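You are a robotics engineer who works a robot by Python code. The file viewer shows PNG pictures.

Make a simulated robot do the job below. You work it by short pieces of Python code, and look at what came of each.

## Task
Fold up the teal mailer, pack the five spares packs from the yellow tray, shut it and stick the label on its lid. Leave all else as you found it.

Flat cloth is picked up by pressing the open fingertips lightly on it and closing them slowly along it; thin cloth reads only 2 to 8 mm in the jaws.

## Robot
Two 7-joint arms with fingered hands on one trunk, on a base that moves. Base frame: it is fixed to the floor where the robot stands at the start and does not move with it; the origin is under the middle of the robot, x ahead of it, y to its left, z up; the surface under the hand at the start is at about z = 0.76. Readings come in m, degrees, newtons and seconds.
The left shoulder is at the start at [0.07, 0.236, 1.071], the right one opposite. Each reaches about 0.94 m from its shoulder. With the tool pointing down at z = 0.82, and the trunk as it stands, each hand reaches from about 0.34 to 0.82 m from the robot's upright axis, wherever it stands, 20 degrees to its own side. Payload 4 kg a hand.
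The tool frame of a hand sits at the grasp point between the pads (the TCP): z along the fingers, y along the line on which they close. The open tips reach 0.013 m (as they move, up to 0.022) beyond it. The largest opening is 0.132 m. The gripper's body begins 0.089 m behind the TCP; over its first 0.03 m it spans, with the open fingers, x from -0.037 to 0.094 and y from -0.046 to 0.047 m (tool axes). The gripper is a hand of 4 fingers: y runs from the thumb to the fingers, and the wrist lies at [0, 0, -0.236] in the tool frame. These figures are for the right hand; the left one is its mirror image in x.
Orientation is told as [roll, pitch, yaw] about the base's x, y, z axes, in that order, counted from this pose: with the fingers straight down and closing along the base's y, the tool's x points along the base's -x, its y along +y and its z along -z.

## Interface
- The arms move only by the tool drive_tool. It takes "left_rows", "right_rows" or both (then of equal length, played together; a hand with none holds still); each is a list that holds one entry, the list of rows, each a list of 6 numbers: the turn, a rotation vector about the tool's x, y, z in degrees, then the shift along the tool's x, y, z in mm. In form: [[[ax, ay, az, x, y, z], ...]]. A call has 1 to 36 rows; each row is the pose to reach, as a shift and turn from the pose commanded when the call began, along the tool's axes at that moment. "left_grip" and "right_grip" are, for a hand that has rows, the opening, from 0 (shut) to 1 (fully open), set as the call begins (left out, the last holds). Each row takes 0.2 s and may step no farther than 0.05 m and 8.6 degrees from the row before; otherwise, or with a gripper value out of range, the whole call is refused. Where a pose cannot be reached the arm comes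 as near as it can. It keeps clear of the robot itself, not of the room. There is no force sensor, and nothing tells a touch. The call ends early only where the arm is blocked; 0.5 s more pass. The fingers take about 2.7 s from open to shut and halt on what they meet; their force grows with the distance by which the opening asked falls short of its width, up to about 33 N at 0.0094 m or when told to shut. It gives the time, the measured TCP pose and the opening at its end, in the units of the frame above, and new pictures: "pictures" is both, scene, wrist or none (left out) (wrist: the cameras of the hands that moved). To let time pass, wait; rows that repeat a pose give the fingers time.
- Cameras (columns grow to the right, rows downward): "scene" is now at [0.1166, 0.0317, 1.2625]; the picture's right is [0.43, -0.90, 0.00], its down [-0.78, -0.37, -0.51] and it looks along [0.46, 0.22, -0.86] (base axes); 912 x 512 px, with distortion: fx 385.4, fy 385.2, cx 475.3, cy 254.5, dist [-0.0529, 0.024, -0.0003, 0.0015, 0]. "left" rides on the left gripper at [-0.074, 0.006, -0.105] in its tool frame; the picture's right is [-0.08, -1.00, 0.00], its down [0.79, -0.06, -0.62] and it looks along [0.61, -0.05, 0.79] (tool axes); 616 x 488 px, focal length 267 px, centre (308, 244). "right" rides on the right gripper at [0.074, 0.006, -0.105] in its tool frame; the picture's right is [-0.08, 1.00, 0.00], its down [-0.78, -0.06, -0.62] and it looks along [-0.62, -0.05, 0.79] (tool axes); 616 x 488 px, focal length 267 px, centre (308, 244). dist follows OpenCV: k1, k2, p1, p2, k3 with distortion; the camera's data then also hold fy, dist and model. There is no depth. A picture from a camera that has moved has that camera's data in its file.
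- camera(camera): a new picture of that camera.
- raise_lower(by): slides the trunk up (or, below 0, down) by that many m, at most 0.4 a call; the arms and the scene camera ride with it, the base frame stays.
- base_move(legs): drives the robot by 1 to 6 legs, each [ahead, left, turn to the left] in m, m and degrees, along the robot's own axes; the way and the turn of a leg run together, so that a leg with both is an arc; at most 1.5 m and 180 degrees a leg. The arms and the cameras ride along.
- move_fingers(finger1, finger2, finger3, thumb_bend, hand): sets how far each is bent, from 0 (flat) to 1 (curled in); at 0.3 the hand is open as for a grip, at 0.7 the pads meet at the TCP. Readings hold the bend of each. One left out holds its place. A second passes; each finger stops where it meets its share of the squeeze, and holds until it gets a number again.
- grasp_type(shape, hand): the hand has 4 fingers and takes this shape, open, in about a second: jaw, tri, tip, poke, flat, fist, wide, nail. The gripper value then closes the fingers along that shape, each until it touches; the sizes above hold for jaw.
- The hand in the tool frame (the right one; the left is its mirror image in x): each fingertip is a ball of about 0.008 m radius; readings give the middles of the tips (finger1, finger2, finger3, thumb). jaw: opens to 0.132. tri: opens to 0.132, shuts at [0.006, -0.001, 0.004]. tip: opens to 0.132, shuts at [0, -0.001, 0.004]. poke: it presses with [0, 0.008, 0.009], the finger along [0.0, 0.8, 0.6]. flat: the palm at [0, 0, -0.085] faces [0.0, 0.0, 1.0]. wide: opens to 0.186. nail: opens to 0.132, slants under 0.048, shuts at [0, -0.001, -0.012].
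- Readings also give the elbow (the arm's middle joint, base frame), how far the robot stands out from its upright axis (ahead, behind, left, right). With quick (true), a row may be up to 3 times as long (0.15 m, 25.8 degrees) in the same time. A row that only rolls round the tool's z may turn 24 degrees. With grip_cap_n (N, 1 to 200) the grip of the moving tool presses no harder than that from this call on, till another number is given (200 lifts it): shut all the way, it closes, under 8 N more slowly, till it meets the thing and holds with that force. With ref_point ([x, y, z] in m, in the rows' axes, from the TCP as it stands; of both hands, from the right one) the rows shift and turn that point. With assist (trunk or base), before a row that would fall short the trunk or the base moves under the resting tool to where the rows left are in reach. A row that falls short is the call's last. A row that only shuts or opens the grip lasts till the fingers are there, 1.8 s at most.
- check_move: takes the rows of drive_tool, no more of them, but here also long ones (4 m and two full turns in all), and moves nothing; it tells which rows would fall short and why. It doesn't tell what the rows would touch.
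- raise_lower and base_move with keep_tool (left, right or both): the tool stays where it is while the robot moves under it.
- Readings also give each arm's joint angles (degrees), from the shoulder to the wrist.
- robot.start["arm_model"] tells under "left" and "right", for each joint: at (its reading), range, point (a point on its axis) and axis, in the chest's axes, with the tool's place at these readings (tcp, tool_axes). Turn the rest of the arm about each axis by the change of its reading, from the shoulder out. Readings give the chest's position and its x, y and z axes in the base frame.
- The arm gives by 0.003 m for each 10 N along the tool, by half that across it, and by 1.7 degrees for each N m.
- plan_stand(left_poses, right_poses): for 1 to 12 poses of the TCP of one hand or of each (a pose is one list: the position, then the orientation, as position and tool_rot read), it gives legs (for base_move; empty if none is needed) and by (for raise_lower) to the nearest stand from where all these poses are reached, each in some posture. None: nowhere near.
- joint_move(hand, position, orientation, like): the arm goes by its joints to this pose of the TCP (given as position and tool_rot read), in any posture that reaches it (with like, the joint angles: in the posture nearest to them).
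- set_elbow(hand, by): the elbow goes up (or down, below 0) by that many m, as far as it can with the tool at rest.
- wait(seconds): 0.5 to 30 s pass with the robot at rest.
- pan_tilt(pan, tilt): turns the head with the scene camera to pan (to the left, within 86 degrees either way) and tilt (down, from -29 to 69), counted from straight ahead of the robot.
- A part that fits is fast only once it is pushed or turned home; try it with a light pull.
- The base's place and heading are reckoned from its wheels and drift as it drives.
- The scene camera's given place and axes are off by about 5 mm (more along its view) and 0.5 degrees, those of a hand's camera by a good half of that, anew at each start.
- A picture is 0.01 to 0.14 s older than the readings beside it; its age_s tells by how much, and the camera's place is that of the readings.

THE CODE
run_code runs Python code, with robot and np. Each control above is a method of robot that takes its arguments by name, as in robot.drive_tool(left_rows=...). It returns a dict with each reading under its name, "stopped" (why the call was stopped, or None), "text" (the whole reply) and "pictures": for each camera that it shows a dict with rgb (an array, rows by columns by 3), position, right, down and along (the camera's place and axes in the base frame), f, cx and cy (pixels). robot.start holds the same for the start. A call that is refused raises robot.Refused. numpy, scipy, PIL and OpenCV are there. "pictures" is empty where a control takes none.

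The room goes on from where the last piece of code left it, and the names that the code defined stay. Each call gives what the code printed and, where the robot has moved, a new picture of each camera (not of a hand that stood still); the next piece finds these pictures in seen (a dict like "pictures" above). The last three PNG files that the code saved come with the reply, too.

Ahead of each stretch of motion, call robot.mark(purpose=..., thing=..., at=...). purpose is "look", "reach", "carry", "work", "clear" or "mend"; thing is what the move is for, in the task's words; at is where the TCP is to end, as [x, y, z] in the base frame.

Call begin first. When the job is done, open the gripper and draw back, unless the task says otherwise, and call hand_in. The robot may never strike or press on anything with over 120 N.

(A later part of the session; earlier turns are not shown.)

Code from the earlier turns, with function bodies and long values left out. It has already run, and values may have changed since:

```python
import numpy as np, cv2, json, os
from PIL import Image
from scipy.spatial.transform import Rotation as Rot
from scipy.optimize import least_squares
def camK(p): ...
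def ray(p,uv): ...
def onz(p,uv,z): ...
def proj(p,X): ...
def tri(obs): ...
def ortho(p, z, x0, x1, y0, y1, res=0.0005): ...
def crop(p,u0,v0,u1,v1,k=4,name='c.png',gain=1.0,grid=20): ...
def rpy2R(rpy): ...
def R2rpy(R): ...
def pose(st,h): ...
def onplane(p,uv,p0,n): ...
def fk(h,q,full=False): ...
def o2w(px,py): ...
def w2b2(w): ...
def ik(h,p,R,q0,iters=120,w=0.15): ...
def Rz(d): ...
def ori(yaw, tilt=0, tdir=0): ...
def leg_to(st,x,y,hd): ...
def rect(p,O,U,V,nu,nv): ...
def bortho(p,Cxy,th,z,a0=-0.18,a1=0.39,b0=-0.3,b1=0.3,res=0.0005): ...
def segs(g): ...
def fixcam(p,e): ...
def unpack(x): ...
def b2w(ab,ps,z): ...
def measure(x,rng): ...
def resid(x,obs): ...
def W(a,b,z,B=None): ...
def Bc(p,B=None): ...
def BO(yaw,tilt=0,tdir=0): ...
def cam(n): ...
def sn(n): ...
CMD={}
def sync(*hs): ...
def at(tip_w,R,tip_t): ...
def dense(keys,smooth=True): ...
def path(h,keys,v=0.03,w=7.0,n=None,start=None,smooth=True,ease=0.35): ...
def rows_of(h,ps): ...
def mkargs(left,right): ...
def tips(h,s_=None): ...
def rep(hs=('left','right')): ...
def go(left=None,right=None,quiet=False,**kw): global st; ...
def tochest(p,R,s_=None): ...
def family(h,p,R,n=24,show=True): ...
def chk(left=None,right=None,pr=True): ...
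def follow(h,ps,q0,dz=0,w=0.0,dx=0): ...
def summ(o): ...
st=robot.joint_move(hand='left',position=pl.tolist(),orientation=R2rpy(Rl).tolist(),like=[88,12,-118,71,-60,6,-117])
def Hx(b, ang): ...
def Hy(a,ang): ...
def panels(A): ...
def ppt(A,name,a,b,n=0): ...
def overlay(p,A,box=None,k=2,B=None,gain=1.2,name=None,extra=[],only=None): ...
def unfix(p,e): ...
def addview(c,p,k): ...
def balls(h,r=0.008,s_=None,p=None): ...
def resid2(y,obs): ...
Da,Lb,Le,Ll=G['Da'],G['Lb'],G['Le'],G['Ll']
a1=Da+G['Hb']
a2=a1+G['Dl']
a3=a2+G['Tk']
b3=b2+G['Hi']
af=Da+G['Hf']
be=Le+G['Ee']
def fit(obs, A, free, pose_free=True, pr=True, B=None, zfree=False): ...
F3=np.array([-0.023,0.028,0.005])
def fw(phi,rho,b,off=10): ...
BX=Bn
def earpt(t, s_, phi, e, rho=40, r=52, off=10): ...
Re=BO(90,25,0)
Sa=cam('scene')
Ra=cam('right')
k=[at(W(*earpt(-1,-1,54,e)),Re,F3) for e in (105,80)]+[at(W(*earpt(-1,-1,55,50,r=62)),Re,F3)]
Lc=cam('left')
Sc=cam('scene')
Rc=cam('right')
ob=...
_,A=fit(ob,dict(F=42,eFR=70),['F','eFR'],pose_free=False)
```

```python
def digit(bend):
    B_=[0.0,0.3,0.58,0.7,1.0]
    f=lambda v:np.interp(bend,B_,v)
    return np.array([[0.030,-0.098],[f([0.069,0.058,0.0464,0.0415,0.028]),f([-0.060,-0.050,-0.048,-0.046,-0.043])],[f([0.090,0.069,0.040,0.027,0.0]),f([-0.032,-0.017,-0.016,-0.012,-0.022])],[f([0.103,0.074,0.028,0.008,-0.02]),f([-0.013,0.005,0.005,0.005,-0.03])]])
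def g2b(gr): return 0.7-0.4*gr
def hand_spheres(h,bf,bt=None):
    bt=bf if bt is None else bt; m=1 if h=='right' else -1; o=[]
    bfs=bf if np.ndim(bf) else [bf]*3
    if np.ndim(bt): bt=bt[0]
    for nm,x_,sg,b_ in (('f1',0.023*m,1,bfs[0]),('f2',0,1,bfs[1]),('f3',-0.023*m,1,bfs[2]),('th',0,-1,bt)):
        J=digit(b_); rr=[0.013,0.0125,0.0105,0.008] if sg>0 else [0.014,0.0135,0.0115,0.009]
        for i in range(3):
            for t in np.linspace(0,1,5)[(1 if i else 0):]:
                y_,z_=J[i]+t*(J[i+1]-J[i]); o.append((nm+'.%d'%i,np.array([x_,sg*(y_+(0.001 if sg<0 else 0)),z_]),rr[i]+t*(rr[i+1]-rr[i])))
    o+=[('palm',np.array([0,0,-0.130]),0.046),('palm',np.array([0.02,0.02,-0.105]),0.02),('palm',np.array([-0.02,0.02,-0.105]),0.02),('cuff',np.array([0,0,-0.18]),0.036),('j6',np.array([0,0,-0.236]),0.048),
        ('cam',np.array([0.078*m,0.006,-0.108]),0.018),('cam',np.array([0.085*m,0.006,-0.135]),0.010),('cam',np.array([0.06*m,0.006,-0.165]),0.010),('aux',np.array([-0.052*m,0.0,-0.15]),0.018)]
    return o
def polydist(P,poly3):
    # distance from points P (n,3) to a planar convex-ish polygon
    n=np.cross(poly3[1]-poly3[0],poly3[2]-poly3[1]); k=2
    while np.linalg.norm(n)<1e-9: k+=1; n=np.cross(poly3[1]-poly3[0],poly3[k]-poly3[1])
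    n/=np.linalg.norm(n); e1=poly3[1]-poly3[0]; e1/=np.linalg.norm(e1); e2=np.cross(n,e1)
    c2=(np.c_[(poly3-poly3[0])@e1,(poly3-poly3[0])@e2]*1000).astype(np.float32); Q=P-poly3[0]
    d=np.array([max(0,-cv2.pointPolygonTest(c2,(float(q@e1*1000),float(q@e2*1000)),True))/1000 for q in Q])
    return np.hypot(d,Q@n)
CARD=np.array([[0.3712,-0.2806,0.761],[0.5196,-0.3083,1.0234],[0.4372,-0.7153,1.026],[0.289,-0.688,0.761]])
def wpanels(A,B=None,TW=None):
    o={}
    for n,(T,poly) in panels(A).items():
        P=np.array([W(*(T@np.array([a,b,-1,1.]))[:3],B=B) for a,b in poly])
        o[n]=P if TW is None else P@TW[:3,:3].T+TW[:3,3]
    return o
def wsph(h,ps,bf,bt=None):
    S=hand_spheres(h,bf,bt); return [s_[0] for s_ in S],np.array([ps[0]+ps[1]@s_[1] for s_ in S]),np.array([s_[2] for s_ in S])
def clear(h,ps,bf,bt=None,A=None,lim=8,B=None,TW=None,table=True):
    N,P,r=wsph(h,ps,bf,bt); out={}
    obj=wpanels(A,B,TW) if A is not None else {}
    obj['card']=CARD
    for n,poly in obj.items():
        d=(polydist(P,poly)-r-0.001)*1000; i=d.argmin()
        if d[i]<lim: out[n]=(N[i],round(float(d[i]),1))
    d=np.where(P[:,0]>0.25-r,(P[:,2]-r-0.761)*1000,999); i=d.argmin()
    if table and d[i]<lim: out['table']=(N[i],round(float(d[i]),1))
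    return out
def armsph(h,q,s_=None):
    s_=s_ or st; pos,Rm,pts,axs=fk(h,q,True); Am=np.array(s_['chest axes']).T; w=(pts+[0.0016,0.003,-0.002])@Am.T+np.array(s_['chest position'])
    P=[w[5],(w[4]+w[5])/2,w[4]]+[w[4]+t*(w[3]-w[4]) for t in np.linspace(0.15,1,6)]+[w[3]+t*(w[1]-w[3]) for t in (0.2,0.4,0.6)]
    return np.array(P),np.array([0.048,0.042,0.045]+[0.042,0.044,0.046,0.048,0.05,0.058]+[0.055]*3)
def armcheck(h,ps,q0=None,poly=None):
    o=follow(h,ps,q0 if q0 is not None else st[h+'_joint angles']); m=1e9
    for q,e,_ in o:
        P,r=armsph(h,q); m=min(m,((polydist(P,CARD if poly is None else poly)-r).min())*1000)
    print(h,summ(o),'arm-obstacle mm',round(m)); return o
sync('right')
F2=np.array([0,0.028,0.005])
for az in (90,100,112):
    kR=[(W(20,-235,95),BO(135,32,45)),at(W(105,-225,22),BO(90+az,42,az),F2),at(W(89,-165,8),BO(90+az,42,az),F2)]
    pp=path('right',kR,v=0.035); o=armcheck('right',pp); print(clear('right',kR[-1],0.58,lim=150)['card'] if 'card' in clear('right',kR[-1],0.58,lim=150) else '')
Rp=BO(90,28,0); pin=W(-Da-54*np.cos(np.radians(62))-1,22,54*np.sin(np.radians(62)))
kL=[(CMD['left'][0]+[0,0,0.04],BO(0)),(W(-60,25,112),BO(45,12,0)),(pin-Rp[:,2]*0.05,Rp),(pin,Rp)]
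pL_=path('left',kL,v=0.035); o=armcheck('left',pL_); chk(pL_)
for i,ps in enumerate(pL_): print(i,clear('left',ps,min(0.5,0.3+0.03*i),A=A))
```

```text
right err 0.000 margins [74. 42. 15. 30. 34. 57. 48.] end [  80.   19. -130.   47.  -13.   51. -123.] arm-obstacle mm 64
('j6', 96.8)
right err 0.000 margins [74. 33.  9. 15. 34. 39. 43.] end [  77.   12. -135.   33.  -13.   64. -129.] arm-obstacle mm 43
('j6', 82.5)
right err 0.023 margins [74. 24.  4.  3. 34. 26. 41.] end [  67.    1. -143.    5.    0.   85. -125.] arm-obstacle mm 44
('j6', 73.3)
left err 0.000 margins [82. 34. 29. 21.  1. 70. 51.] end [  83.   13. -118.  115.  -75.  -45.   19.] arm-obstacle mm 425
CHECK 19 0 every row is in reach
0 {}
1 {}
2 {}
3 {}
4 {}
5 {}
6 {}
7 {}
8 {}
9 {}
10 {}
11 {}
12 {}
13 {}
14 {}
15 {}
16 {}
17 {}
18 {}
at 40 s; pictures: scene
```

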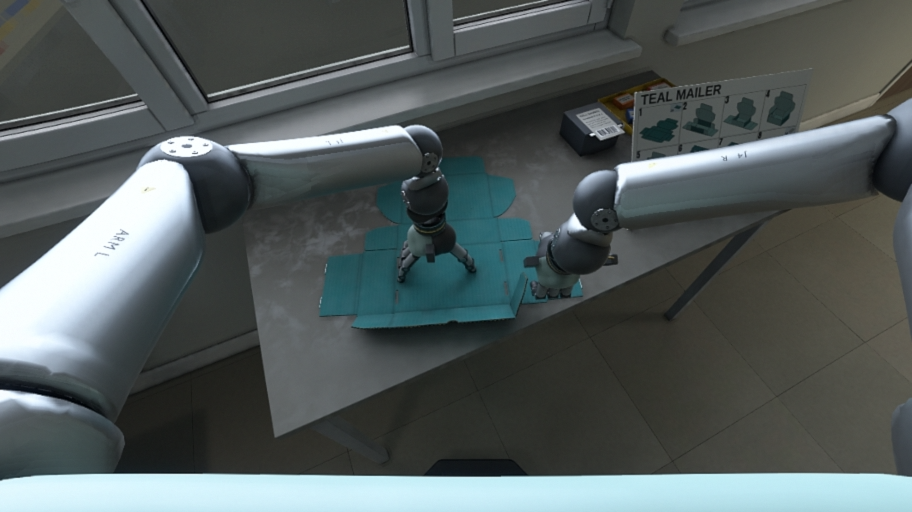

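```python
def turned(B,pivot_w,dth,shift=(0,0)):
    c=pivot_w[:2]+Rz(dth)[:2,:2]@(B['c']-pivot_w[:2])+np.array(shift); return dict(c=c,th=B['th']+dth,z=B['z'])
BX0=dict(BX); B2=turned(BX0,pin,-10)
def sidept(s_,al,rho,a,off=10):
    f=np.radians(al); return np.array([a,s_*(Lb+rho*np.cos(f)+off*np.sin(f)),rho*np.sin(f)-off*np.cos(f)])
BX=B2
print('corner',W(-Da,-Lb,0),W(-74,-b3,0))
for az,tls in ((112,(42,42,42,42,42)),(112,(42,40,36,30,25)),(118,(42,42,40,38,36))):
    print(az,tls); ks=[]
    for al,tl in zip((22,45,70,90,108),tls):
        ps=at(W(*sidept(-1,al,50,67)),BO(90+az,tl,az),F3); ks.append(ps)
        print(al,clear('right',ps,0.58,A=dict(F=55,eFR=max(68,al),oR=al,eBR=al+6),lim=6),np.round(Bc(ps[0]+ps[1]@np.array([0.023,0.028,0.005]))))
    armcheck('right',path('right',[(W(20,-235,95),BO(135,32,45))]+ks,v=0.035))
BX=BX0
```

```text
corner [0.2792 0.0624 0.763 ] [ 0.2092 -0.0711  0.763 ]
112 (42, 42, 42, 42, 42)
22 {'eBR': ('f1.1', -4.6), 'oR': ('f3.1', -1.6), 'iR': ('f3.1', -4.7), 'table': ('f1.2', 3.5)} [ 110. -153.    9.]
45 {'eBR': ('f1.2', -5.8), 'oR': ('f3.2', 0.0), 'iR': ('palm', 2.4)} [ 110. -145.   28.]
70 {'eBR': ('f1.2', -8.6), 'oR': ('f2.2', -0.2)} [ 110. -129.   44.]
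90 {'eBR': ('f1.2', -8.9), 'oR': ('f2.2', -0.3), 'iR': ('th.0', -1.1)} [ 110. -113.   50.]
108 {'eBR': ('f1.2', -7.8), 'oR': ('f2.2', -0.2), 'iR': ('th.1', -10.0)} [110. -97.  51.]
right err 0.000 margins [73. 41. 11. 28. 34. 57. 40.] end [  87.   18. -133.   54.  -16.   55. -129.] arm-obstacle mm 92
112 (42, 40, 36, 30, 25)
22 {'eBR': ('f1.1', -4.6), 'oR': ('f3.1', -1.6), 'iR': ('f3.1', -4.7), 'table': ('f1.2', 3.5)} [ 110. -153.    9.]
45 {'eBR': ('f1.2', -5.8), 'oR': ('f3.2', 0.0), 'iR': ('f3.0', 2.9)} [ 110. -145.   28.]
70 {'eBR': ('f1.2', -8.6), 'oR': ('f2.2', -0.2), 'iR': ('palm', 1.7)} [ 110. -129.   44.]
90 {'eBR': ('f1.2', -8.9), 'oR': ('f2.2', -0.3), 'iR': ('th.0', 1.6)} [ 110. -113.   50.]
108 {'eBR': ('f1.2', -7.8), 'oR': ('f2.2', -0.2), 'iR': ('th.0', -10.5)} [110. -97.  51.]
right err 0.000 margins [73. 35.  8. 28. 34. 57. 39.] end [  95.   12. -139.   63.  -25.   41. -126.] arm-obstacle mm 91
118 (42, 42, 40, 38, 36)
22 {'eBR': ('f1.1', -9.2), 'oR': ('f3.1', -2.6), 'iR': ('f3.1', -2.7), 'table': ('f1.2', 3.5)} [ 108. -149.    9.]
45 {'eBR': ('f1.2', -8.8), 'oR': ('f2.2', -1.2)} [ 108. -141.   28.]
70 {'eBR': ('f1.2', -9.1), 'oR': ('f2.2', -1.2)} [ 108. -125.   44.]
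90 {'eBR': ('f1.2', -8.7), 'oR': ('f2.2', -1.1), 'iR': ('th.0', -2.0)} [ 108. -108.   50.]
108 {'eBR': ('f1.2', -6.9), 'oR': ('f2.2', -1.2), 'iR': ('th.0', -13.9)} [108. -92.  51.]
right err 0.000 margins [73. 36.  8. 28. 34. 51. 36.] end [  90.   13. -138.   54.  -19.   55. -132.] arm-obstacle mm 86
at 40 s; pictures: none, as the robot has not moved
```

```python
BX=B2
kR=[(W(10,-225,105),BO(140,30,45)),at(W(100,-225,85),BO(202,42,112),F3)]
pR_=path('right',kR,n=len(pL_))
BX=BX0
armcheck('right',pR_); print([clear('right',ps,0.58,A=A) for ps in pR_[::2]])
t=chk(pL_,pR_); assert 'every row' in t
robot.mark(purpose="reach",thing="front wall of the teal mailer",at=pin.tolist())
go(pL_,pR_,left_grip=0.45)
Lc=cam('left'); overlay(Lc,A,None,2,name='a.png')
```

```text
right err 0.000 margins [71. 46. 10. 27. 33. 48. 34.] end [  89.   23. -137.   47.  -20.   67. -138.] arm-obstacle mm 86
[{}, {}, {}, {}, {}, {}, {}, {}, {}, {}]
CHECK 19 19 every row is in reach
t 44.8 stopped None trunk 1.2682
left tcp(box) [-107.2   22.    47.9] err mm [-2.3  0.   0.2] deg [-0.2  0.  -0.1] w 0.0591 bend [0.52, 0.52, 0.52, 0.52]
   tips [[-137.7, 44.8, 26.2], [-137.3, 21.9, 26.0], [-137.8, -1.5, 25.8], [-70.6, 21.8, 61.9]] q [88.8, 9.3, -124.4, 116.7, -69.8, -42.5, 23.4]
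right tcp(box) [  73.  -236.2  107.6] err mm [ 0.2 -1.2  0.1] deg [ 0.  -0.1 -0.2] w 0.0404 bend [0.58, 0.58, 0.58, 0.58]
   tips [[100.1, -248.8, 84.8], [77.4, -252.8, 85.4], [54.3, -257.1, 84.4], [68.4, -213.1, 124.4]] q [89.2, 24.0, -134.2, 47.1, -25.9, 66.1, -142.2]
at 45 s; pictures: scene, right, left, a.png
```

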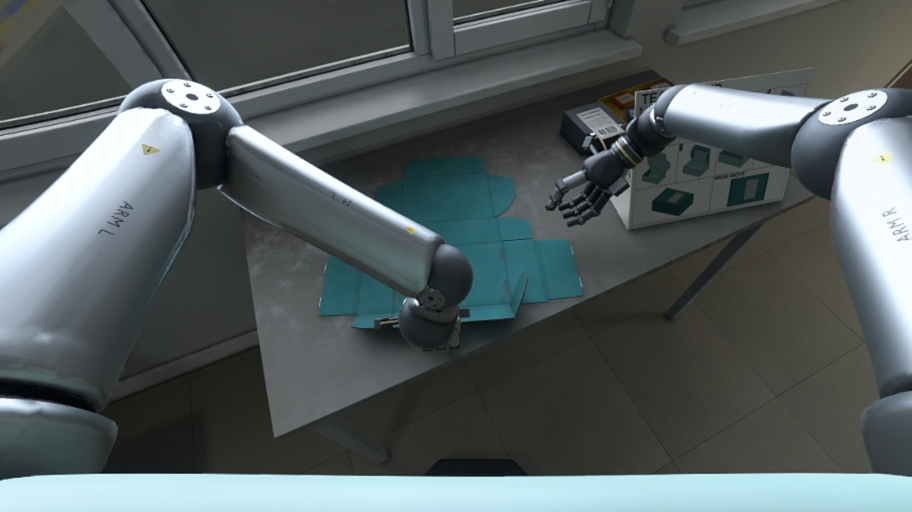

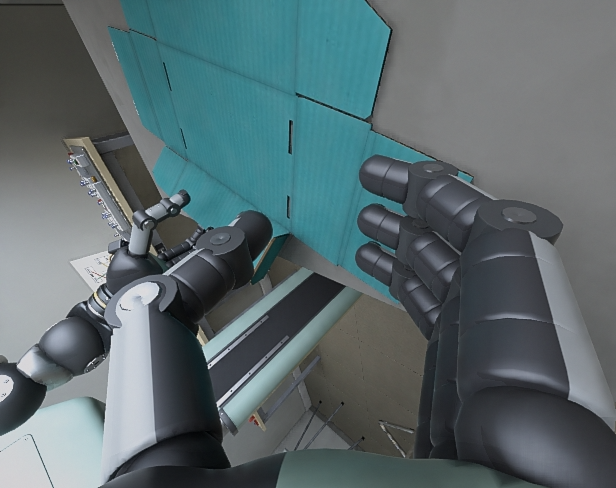

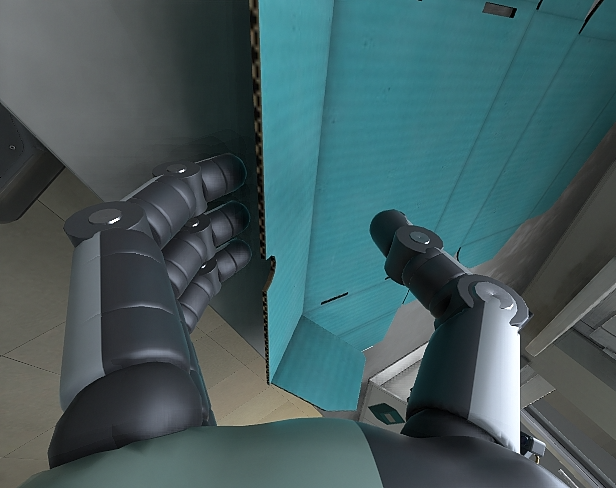

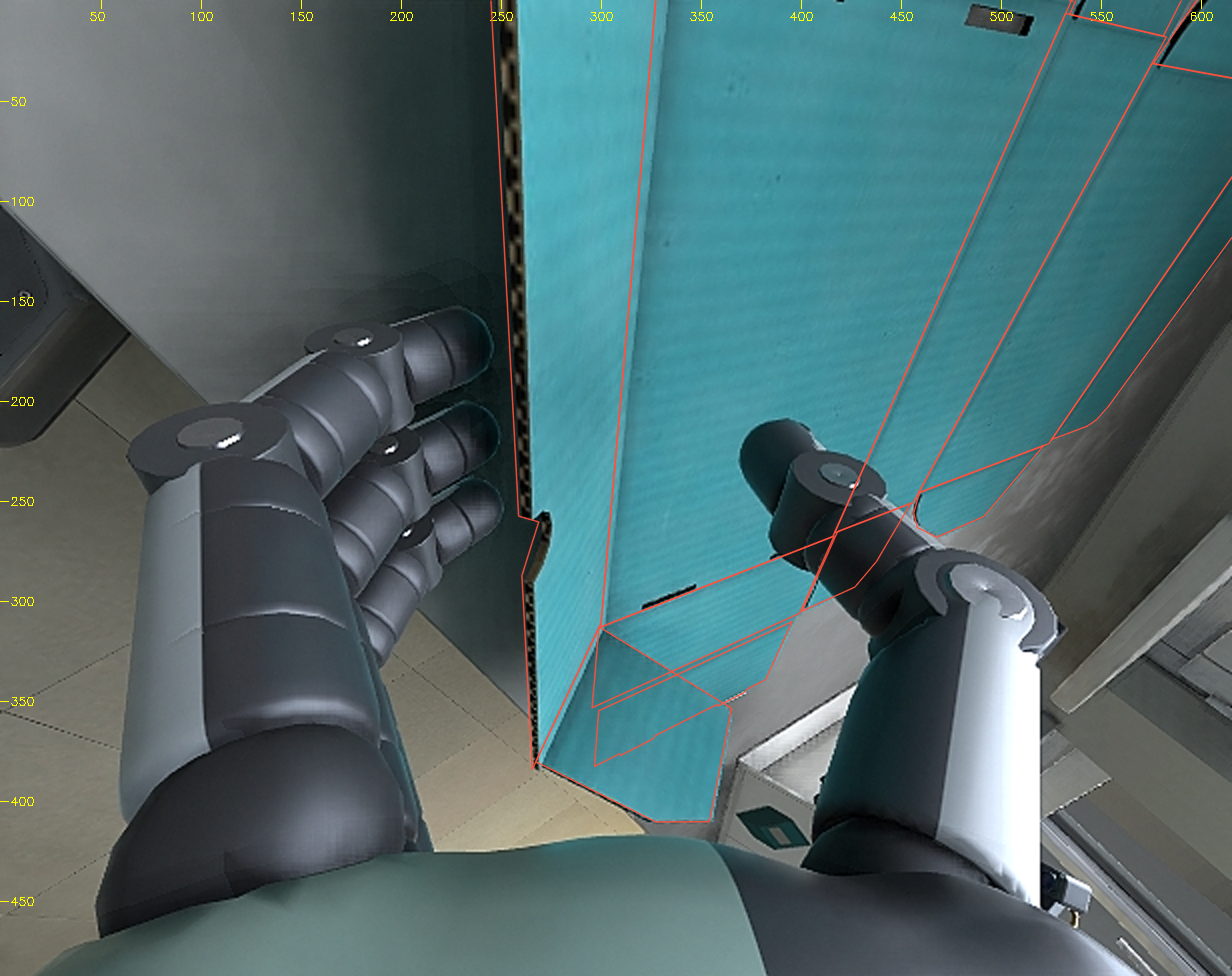

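```python
robot.mark(purpose="work",thing="teal mailer (lift by the front wall to get under its right panels)",at=(pin+[0,0,0.03]).tolist())
go([CMD['left']],None,left_grip=0.0,grip_cap_n=15)
Lc=cam('left'); overlay(Lc,dict(A,F=62),None,2,name='a.png')
```

```text
t 47.8 stopped None trunk 1.2682
left tcp(box) [-107.    22.    47.8] err mm [-2.1 -0.   0.1] deg [-0.2  0.1 -0.1] w 0.0 bend [0.71, 0.71, 0.71, 0.69]
   tips [[-110.0, 45.3, 41.0], [-110.1, 21.7, 40.6], [-109.8, -1.1, 40.7], [-97.9, 22.0, 49.8]] q [88.8, 9.3, -124.5, 116.7, -69.8, -42.5, 23.4]
at 48 s; pictures: scene, left, a.png
```

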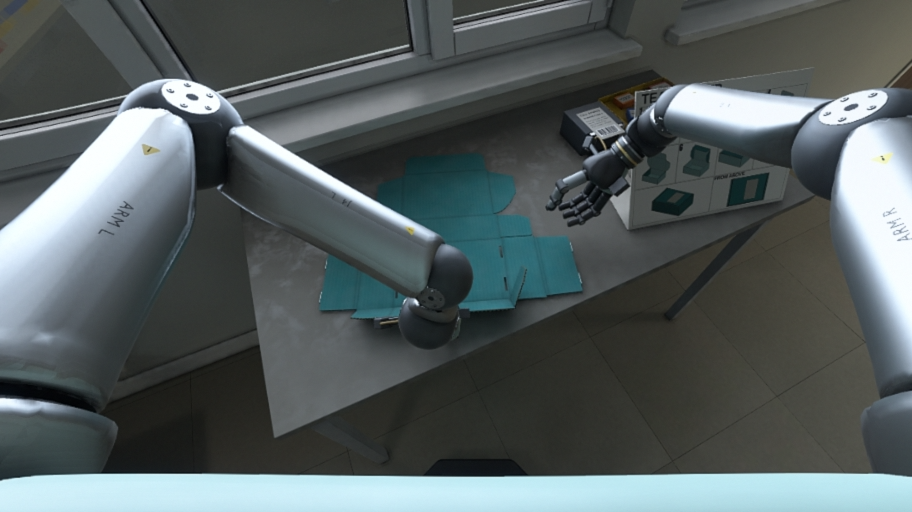

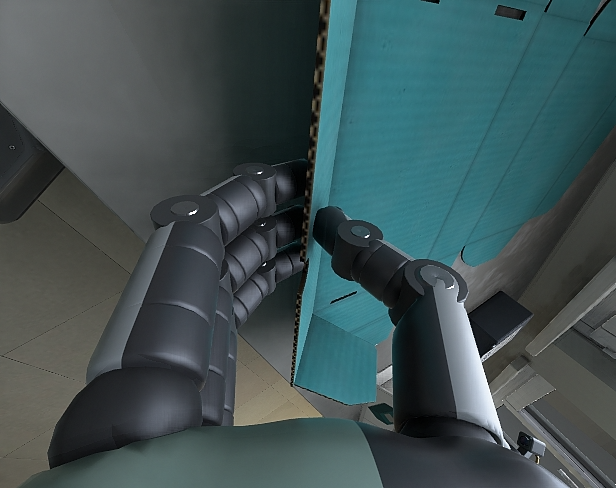

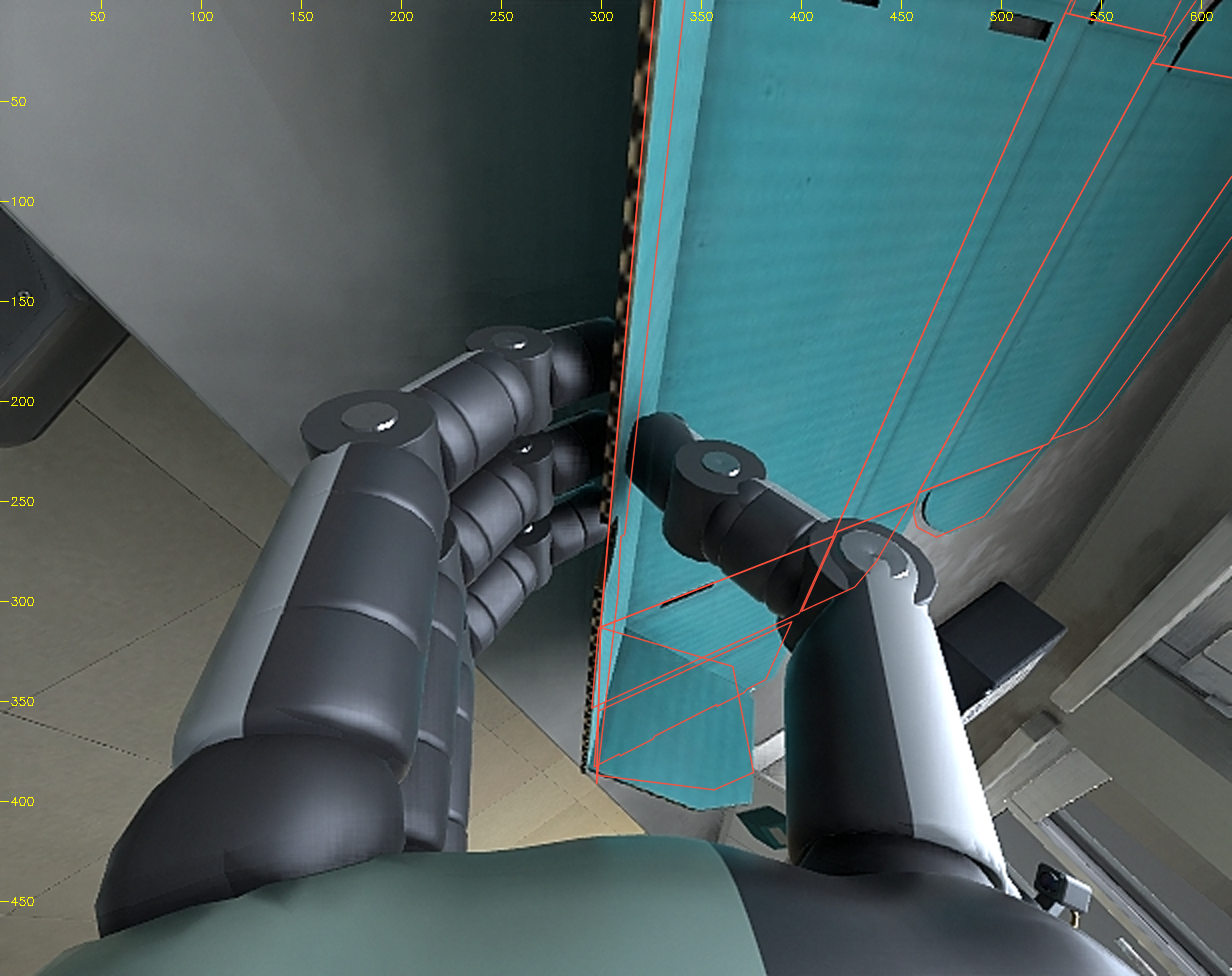

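```python
p0,R0_=CMD['left']
ax_a=Rz(B2['th'])[:,0]
Rturn=Rz(-10)@R0_; pturn=p0-Rz(BX['th'])[:,0]*0.006
Rl=Rot.from_rotvec(-np.radians(5)*ax_a).as_matrix()@Rturn
kL=[(p0+[0,0,0.018],Rot.from_rotvec(-np.radians(2)*ax_a).as_matrix()@Rz(-2)@R0_),(pturn+[0,0,0.032],Rl)]
pL_=path('left',kL,v=0.007,w=1.6,ease=0.7); t=chk(pL_); assert 'every row' in t
go(pL_,None)
Lc=cam('left'); Sc=cam('scene'); Rc=cam('right')
def fit3(obs,A,free,B0,T0=(0,0,0,0,0,0),pr=True,sig=(30,30,30,10,10,15)):
    # full 6-dof pose of the base: shift mm (a,b,z), roll, pitch, yaw deg about the box origin
    def TW(v):
        Rb=Rz(B0['th']); Rm=Rb@Rot.from_euler('xyz',v[3:6],degrees=True).as_matrix()@Rb.T; o=np.r_[B0['c'],B0['z']]
        T=np.eye(4);T[:3,:3]=Rm;T[:3,3]=o+Rb@v[:3]/1000-Rm@o; return T
    def f(v):
        An=dict(A); An.update(zip(free,v[6:])); Pn=panels(An); Tw=TW(v); r=[]
        for p,nm,ab,uv in obs:
            T=Pn[nm][0]; pt=lambda q:proj(p,Tw[:3,:3]@W(*(T@np.array([q[0],q[1],q[2] if len(q)>2 else 0,1.]))[:3],B=B0)+Tw[:3,3])[0]
            if np.ndim(ab[0])==0: r+=list(pt(ab)-uv)
            else:
                q0,q1=np.array(ab[0],float),np.array(ab[1],float); U=np.array([pt(q0+t*(q1-q0)) for t in np.linspace(0,1,5)])
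                i=min(3,np.argmin(np.linalg.norm((U[:-1]+U[1:])/2-uv,axis=1))); t=U[i+1]-U[i];t/=np.linalg.norm(t); d=np.array(uv)-U[i]; r.append(d[0]*t[1]-d[1]*t[0])
        return np.r_[r,(v[:6]-np.array(T0))/np.array(sig),(v[6:]-[A.get(k,0) for k in free])/60]
    v0=np.r_[T0,[A.get(k,0) for k in free]].astype(float)
    so=least_squares(f,v0,loss='soft_l1') if obs else None; v=so.x if obs else v0
    An=dict(A); An.update(zip(free,v[6:]))
    if pr and obs: print('pose',np.round(v[:6],1),{k:round(float(An[k]),1) for k in free},'res',np.round(so.fun[:-6-len(free)],1))
    return TW(v),An,v[:6]
def camT(p,Tw):
    q=dict(p); Ri=Tw[:3,:3].T; q['position']=Ri@(p['position']-Tw[:3,3])
    for k in ('right','down','along'): q[k]=Ri@p[k]
    return q
Tg,_,_=fit3([],A,[],B2,(0,0,28,-5,2,0))
overlay(camT(Sc,Tg),dict(A,F=55),(280,140,620,380),4,B=B2,name='a.png'); overlay(camT(Rc,Tg),dict(A,F=55),None,2,B=B2,name='b.png')
```

```text
CHECK 11 0 every row is in reach
t 50.3 stopped None trunk 1.2682
left tcp(box) [-111.7   22.3   79.3] err mm [-0.7  0.3 -0.4] deg [ 0.1  0.3 -0.4] w 0.0 bend [0.71, 0.71, 0.71, 0.69]
   tips [[-110.6, 45.2, 70.6], [-114.9, 22.0, 72.2], [-118.7, -0.4, 74.2], [-102.7, 20.9, 81.3]] q [92.9, 20.5, -123.7, 125.4, -57.4, -44.2, 3.6]
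at 50 s; pictures: scene, left, a.png, b.png
```

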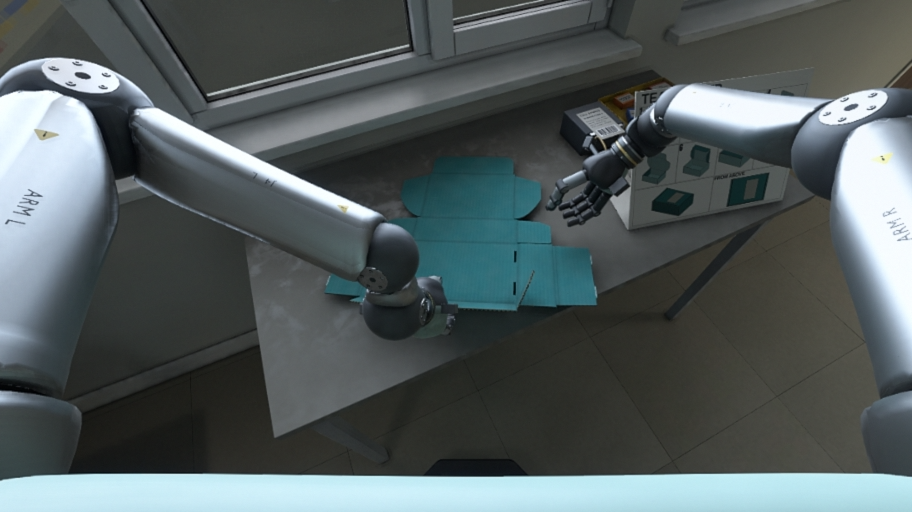

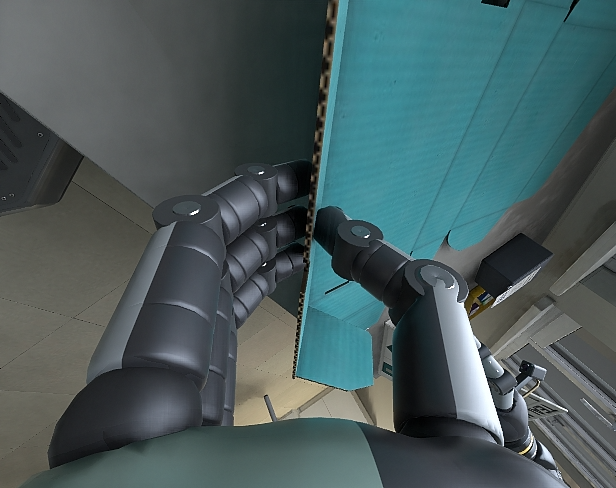

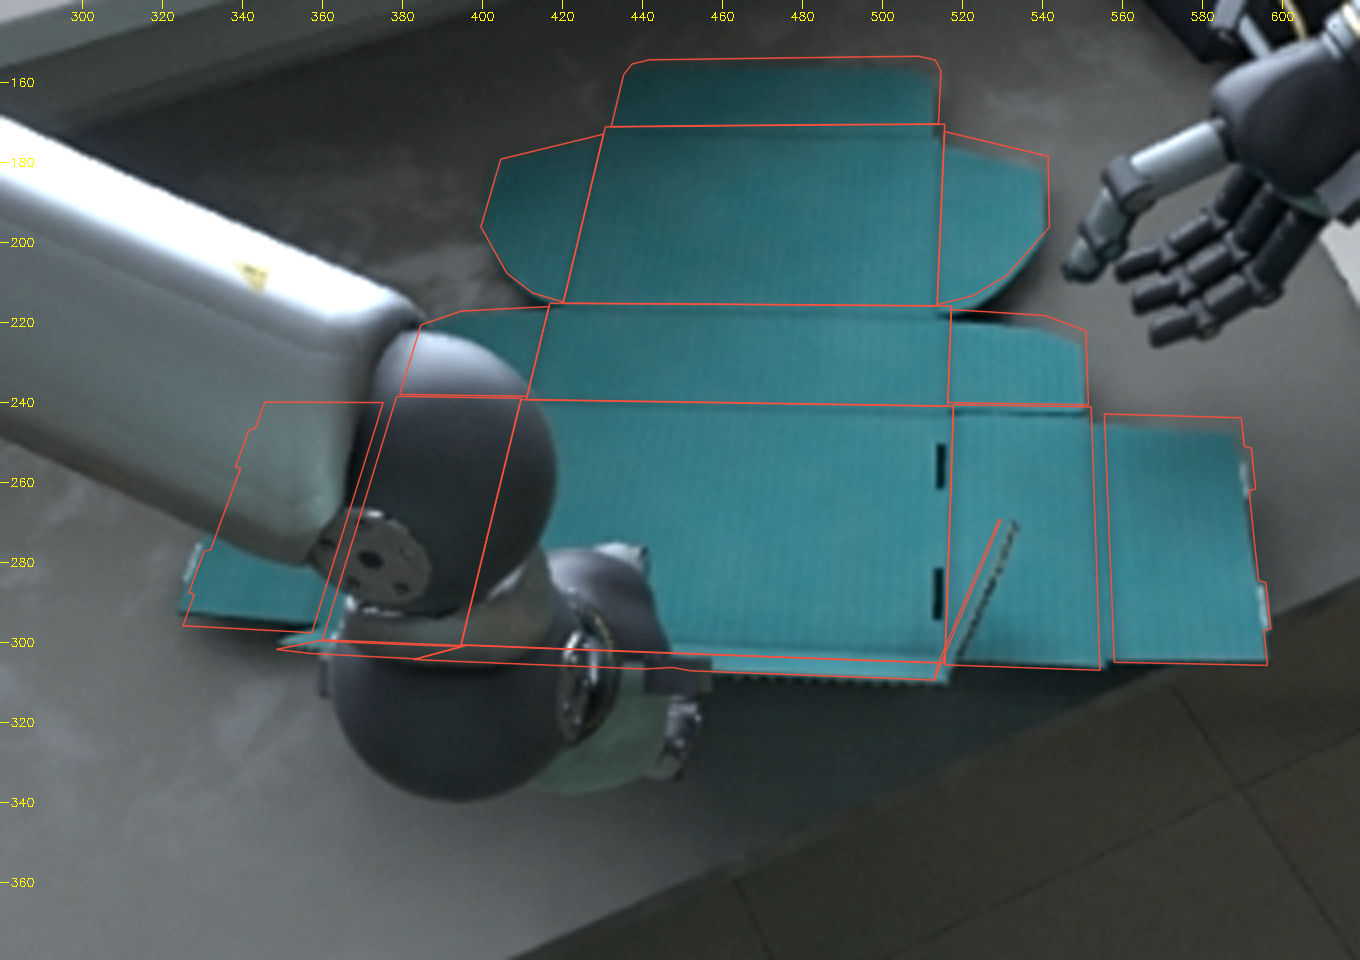

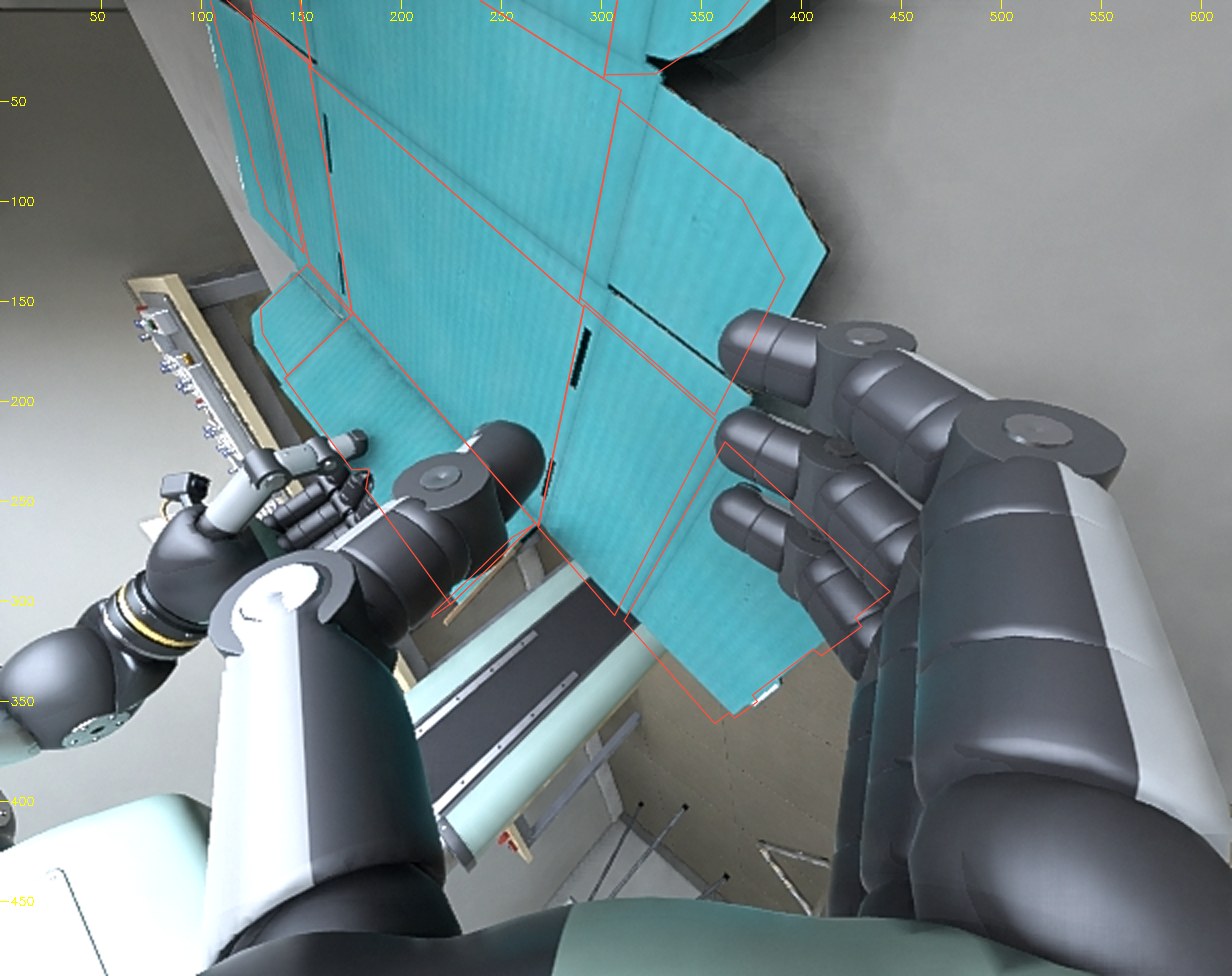

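```python
ob=[(Rc,'base',(80,-117),(304,142)),(Rc,'base',(57,-113.8),(294,163)),(Rc,'base',(24.7,-113.8),(286,193)),(Rc,'eBR',(Da+55,-be),(412,124)),(Rc,'B',(a1,-Ll),(322,29)),(Rc,'iR',(-74,-b3),(366,357)),(Rc,'base',(57,113.8),(162,56)),(Rc,'base',(24.7,113.8),(165,86)),
(Sc,'base',(57,-113.8),(514.7,250.5)),(Sc,'base',(24.7,-113.8),(514.3,261.7)),(Sc,'base',(-24.7,-113.8),(514,281.5)),(Sc,'base',(-57,-113.8),(513.7,294.3)),(Sc,'iR',(74,-b3),(589.5,247.8)),(Sc,'iR',(-74,-b3),(596,304.8)),(Sc,'iL',(-74,b3),(324,292)),
(Sc,'tuck',((a3,-90),(a3,90)),(475,156.7)),(Sc,'lid',((a1,-90),(a1,90)),(470,219)),(Sc,'lid',((a2,-90),(a2,90)),(470,174)),(Sc,'F',((-af,-20),(-af,-110)),(490,309.5))]
Tg,An,v6=fit3(ob,dict(A,F=55,B=0,lid=0),['F','B','lid'],B2,(0,0,28,-5,2,0))
Pw=wpanels(An,B2,Tg)
for n in ('base','eBR','oR','iR','iL','tuck','wR'): print(n,np.round([Bc(q,B2) for q in Pw[n]]).astype(int).tolist())
```

```text
pose [ 2.8 -2.  25.6 -2.6  6.7  0.5] {'F': 45.9, 'B': 1.9, 'lid': 2.8} res [-0.8 -0.6 -0.1  0.6 -0.1 -0.5  1.5 -0.3 -0.5  2.1 -0.5 -0.6  0.3 -0.1  0.2 -0.3  0.3  0.2  0.5  0.5  0.4 -0.6  0.4 -0.2 -1.2 -0.4  0.7  0.1 -0.4  0.1 -0.2
  0.7  0.4 -0. ]
base [[-74, -123, 39], [-77, 117, 28], [79, 118, 10], [82, -121, 21]]
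eBR [[85, -118, 20], [86, -193, 24], [138, -192, 19], [149, -170, 17], [152, -118, 15]]
oR [[-75, -123, 39], [-74, -196, 42], [84, -194, 24], [83, -121, 21]]
iR [[-69, -202, 42], [-67, -273, 45], [-48, -273, 43], [-47, -276, 43], [-21, -276, 40], [-20, -273, 40], [33, -272, 33], [34, -276, 33], [60, -275, 30], [61, -272, 30], [80, -272, 28], [80, -201, 25]]
iL [[-74, 197, 25], [-74, 268, 21], [-56, 268, 19], [-55, 271, 19], [-29, 272, 16], [-28, 268, 16], [26, 269, 9], [27, 272, 9], [53, 272, 6], [54, 269, 6], [73, 269, 4], [75, 198, 7]]
tuck [[308, -104, 9], [360, -103, 7], [371, -99, 6], [375, -88, 5], [372, 92, -2], [368, 103, -3], [357, 107, -3], [306, 106, -1]]
wR [[156, -109, 14], [163, -129, 15], [179, -148, 15], [219, -172, 15], [280, -172, 13], [301, -108, 9]]
at 50 s; pictures: none, as the robot has not moved
```

```python
BX=dict(B2); BX['c']=B2['c']+Rz(B2['th'])[:2,:2]@np.array([0.003,-0.001]); BX['th']=B2['th']+0.5
sync('right')
Rs=BO(202,42,112)
kR=[at(W(94,-229,25),Rs,F3),at(W(88,-218,10),Rs,F3),at(W(66,-169,9.5),Rs,F3)]
pR_=path('right',kR,v=0.016,ease=0.6)
for ps in pR_: print(clear('right',ps,0.58,A=An,B=B2,TW=Tg,lim=3))
pL_=[CMD['left']]*(len(pR_)-1)+path('left',[(pturn+[0,0,0.004],Rot.from_rotvec(-np.radians(1.5)*ax_a).as_matrix()@Rturn)],v=0.008,ease=0.7)
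t=chk(pL_,pR_); assert 'every row' in t
robot.mark(purpose="reach",thing="right side wall and back ear of the teal mailer",at=kR[-1][0].tolist())
go(pL_,pR_)
Lc=cam('left'); Sc=cam('scene'); Rc=cam('right')
overlay(Sc,dict(A,F=50),(280,140,620,380),4,name='a.png')
```

```text
{}
{}
{}
{}
{}
{}
{'eBR': ('f1.2', -0.2)}
{'eBR': ('f1.2', -5.7), 'iR': ('f3.1', 2.1)}
{'eBR': ('f1.1', -9.0), 'oR': ('f3.2', -0.0), 'iR': ('f3.1', -2.9)}
{'eBR': ('f2.1', -10.6), 'oR': ('f3.1', -4.0), 'iR': ('f3.1', -6.7)}
{'eBR': ('f2.1', -11.9), 'oR': ('f3.1', -8.7), 'iR': ('f3.1', -7.7)}
CHECK 15 11 every row is in reach
t 53.8 stopped None trunk 1.2682
left tcp(box) [-115.9   22.5   52.7] err mm [-2.2 -0.5  1. ] deg [ 0.   0.1 -0.2] w 0.0 bend [0.7, 0.71, 0.71, 0.69]
   tips [[-118.9, 45.3, 44.2], [-119.0, 22.0, 45.5], [-120.1, -0.6, 46.9], [-106.8, 22.4, 54.7]] q [89.5, 16.2, -125.0, 121.0, -60.0, -45.9, 5.5]
right tcp(box) [  81.  -144.6   29.4] err mm [ 0.2 -0.4 -2.6] deg [0.2 0.1 0. ] w 0.0405 bend [0.58, 0.58, 0.58, 0.58]
   tips [[109.8, -152.2, 6.5], [88.2, -160.2, 7.2], [66.1, -169.1, 6.9], [72.4, -122.8, 46.2]] q [80.7, 19.3, -131.4, 45.7, -21.4, 59.1, -139.8]
at 54 s; pictures: scene, right, left, a.png
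```

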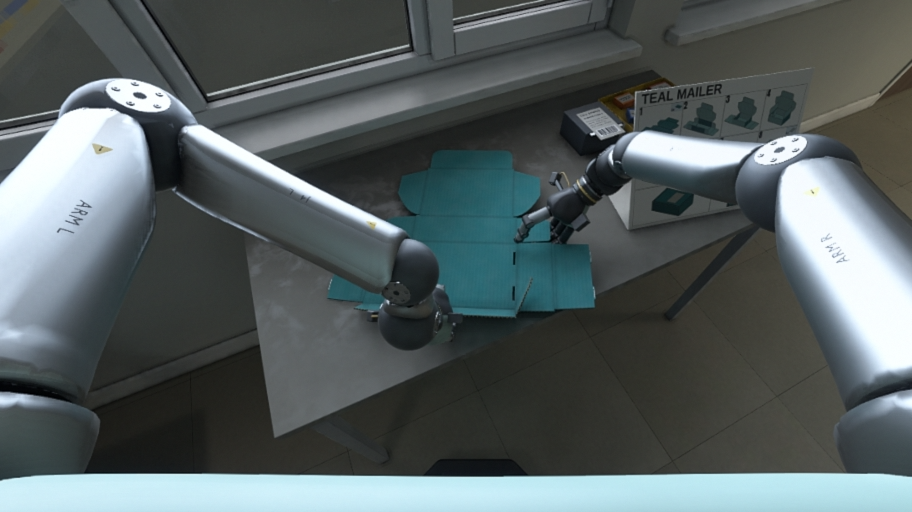

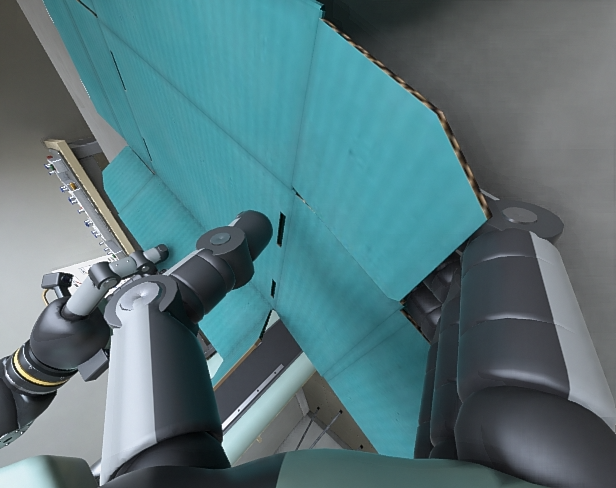

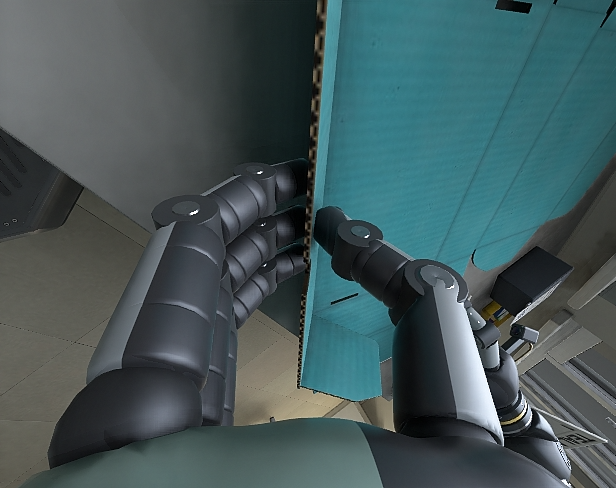

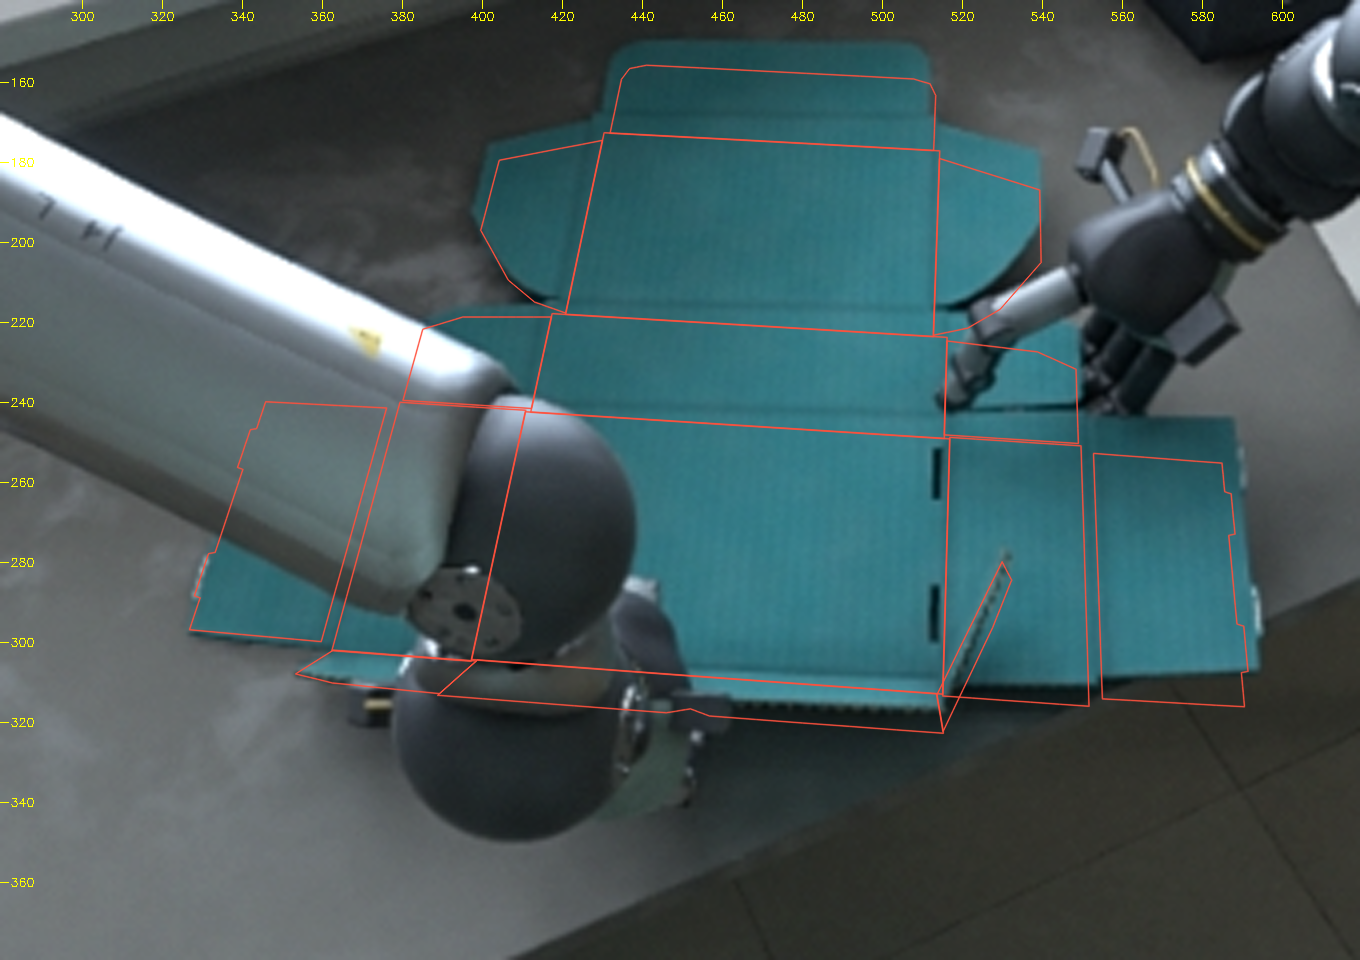

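```python
sync('left'); p0,R0_=CMD['left']
Rv=BO(90,0,0)
kL=[(p0-R0_[:,2]*0.010,R0_),(W(-122,24,98),BO(90,22,0)),(W(-50,28,98),BO(90,8,0)),(W(0,30,55),Rv),(W(2,30,24),Rv)]
pL_=[CMD['left']]+path('left',kL,v=0.026)+[(W(2,30,z),Rv) for z in (16,11,8.5)]
for i,ps in enumerate(pL_): print(i,clear('left',ps,max(0.4,0.7-0.03*(i+0.5)),A=dict(A,F=48),lim=6))
t=chk(pL_); assert 'every row' in t; armcheck('left',pL_)
robot.mark(purpose="reach",thing="base of the teal mailer",at=W(2,30,12).tolist())
go(pL_,None,left_grip=0.75,grip_cap_n=200); print(st['left_fingertips'])
Lc=cam('left'); Sc=cam('scene'); Rc=cam('right')
An=dict(A,F=48,oR=25,eBR=32)
overlay(Sc,An,(280,140,620,380),4,name='a.png');overlay(Lc,An,None,2,name='b.png');overlay(Rc,An,None,2,name='c.png')
```

```text
0 {'F': ('f3.2', -6.3)}
1 {'F': ('f1.2', -4.8)}
2 {}
3 {}
4 {}
5 {}
6 {}
7 {}
8 {}
9 {}
10 {}
11 {}
12 {'base': ('th.2', 2.0), 'table': ('th.2', 4.0)}
13 {'base': ('th.2', -3.0), 'table': ('th.2', -1.0)}
14 {'base': ('th.2', -5.5), 'table': ('th.2', -3.5)}
CHECK 15 0 every row is in reach
left err 0.000 margins [ 74.  31.  22.  20.  17.  70. 144.] end [  86.    8. -121.   72.  -59.    6.  -28.] arm-obstacle mm 410
t 59.5 stopped None trunk 1.2725
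left tcp(box) [ 1.7 28.3 13.2] err mm [-0.3 -1.7  4.7] deg [ 0.   0.6 -0.2] w 0.0989 bend [0.4, 0.4, 0.4, 0.4]
   tips [[-56.4, 51.7, 8.6], [-56.1, 28.3, 8.1], [-56.3, 5.7, 9.0], [60.8, 28.7, 9.4]] q [86.3, 7.9, -120.7, 71.6, -59.2, 6.1, -28.7]
[[-0.0232, 0.0581, 0.0052], [0.0002, 0.0577, 0.0057], [0.0228, 0.0578, 0.0048], [-0.0006, -0.0592, 0.0032]]
at 60 s; pictures: scene, left, a.png, b.png, c.png
```

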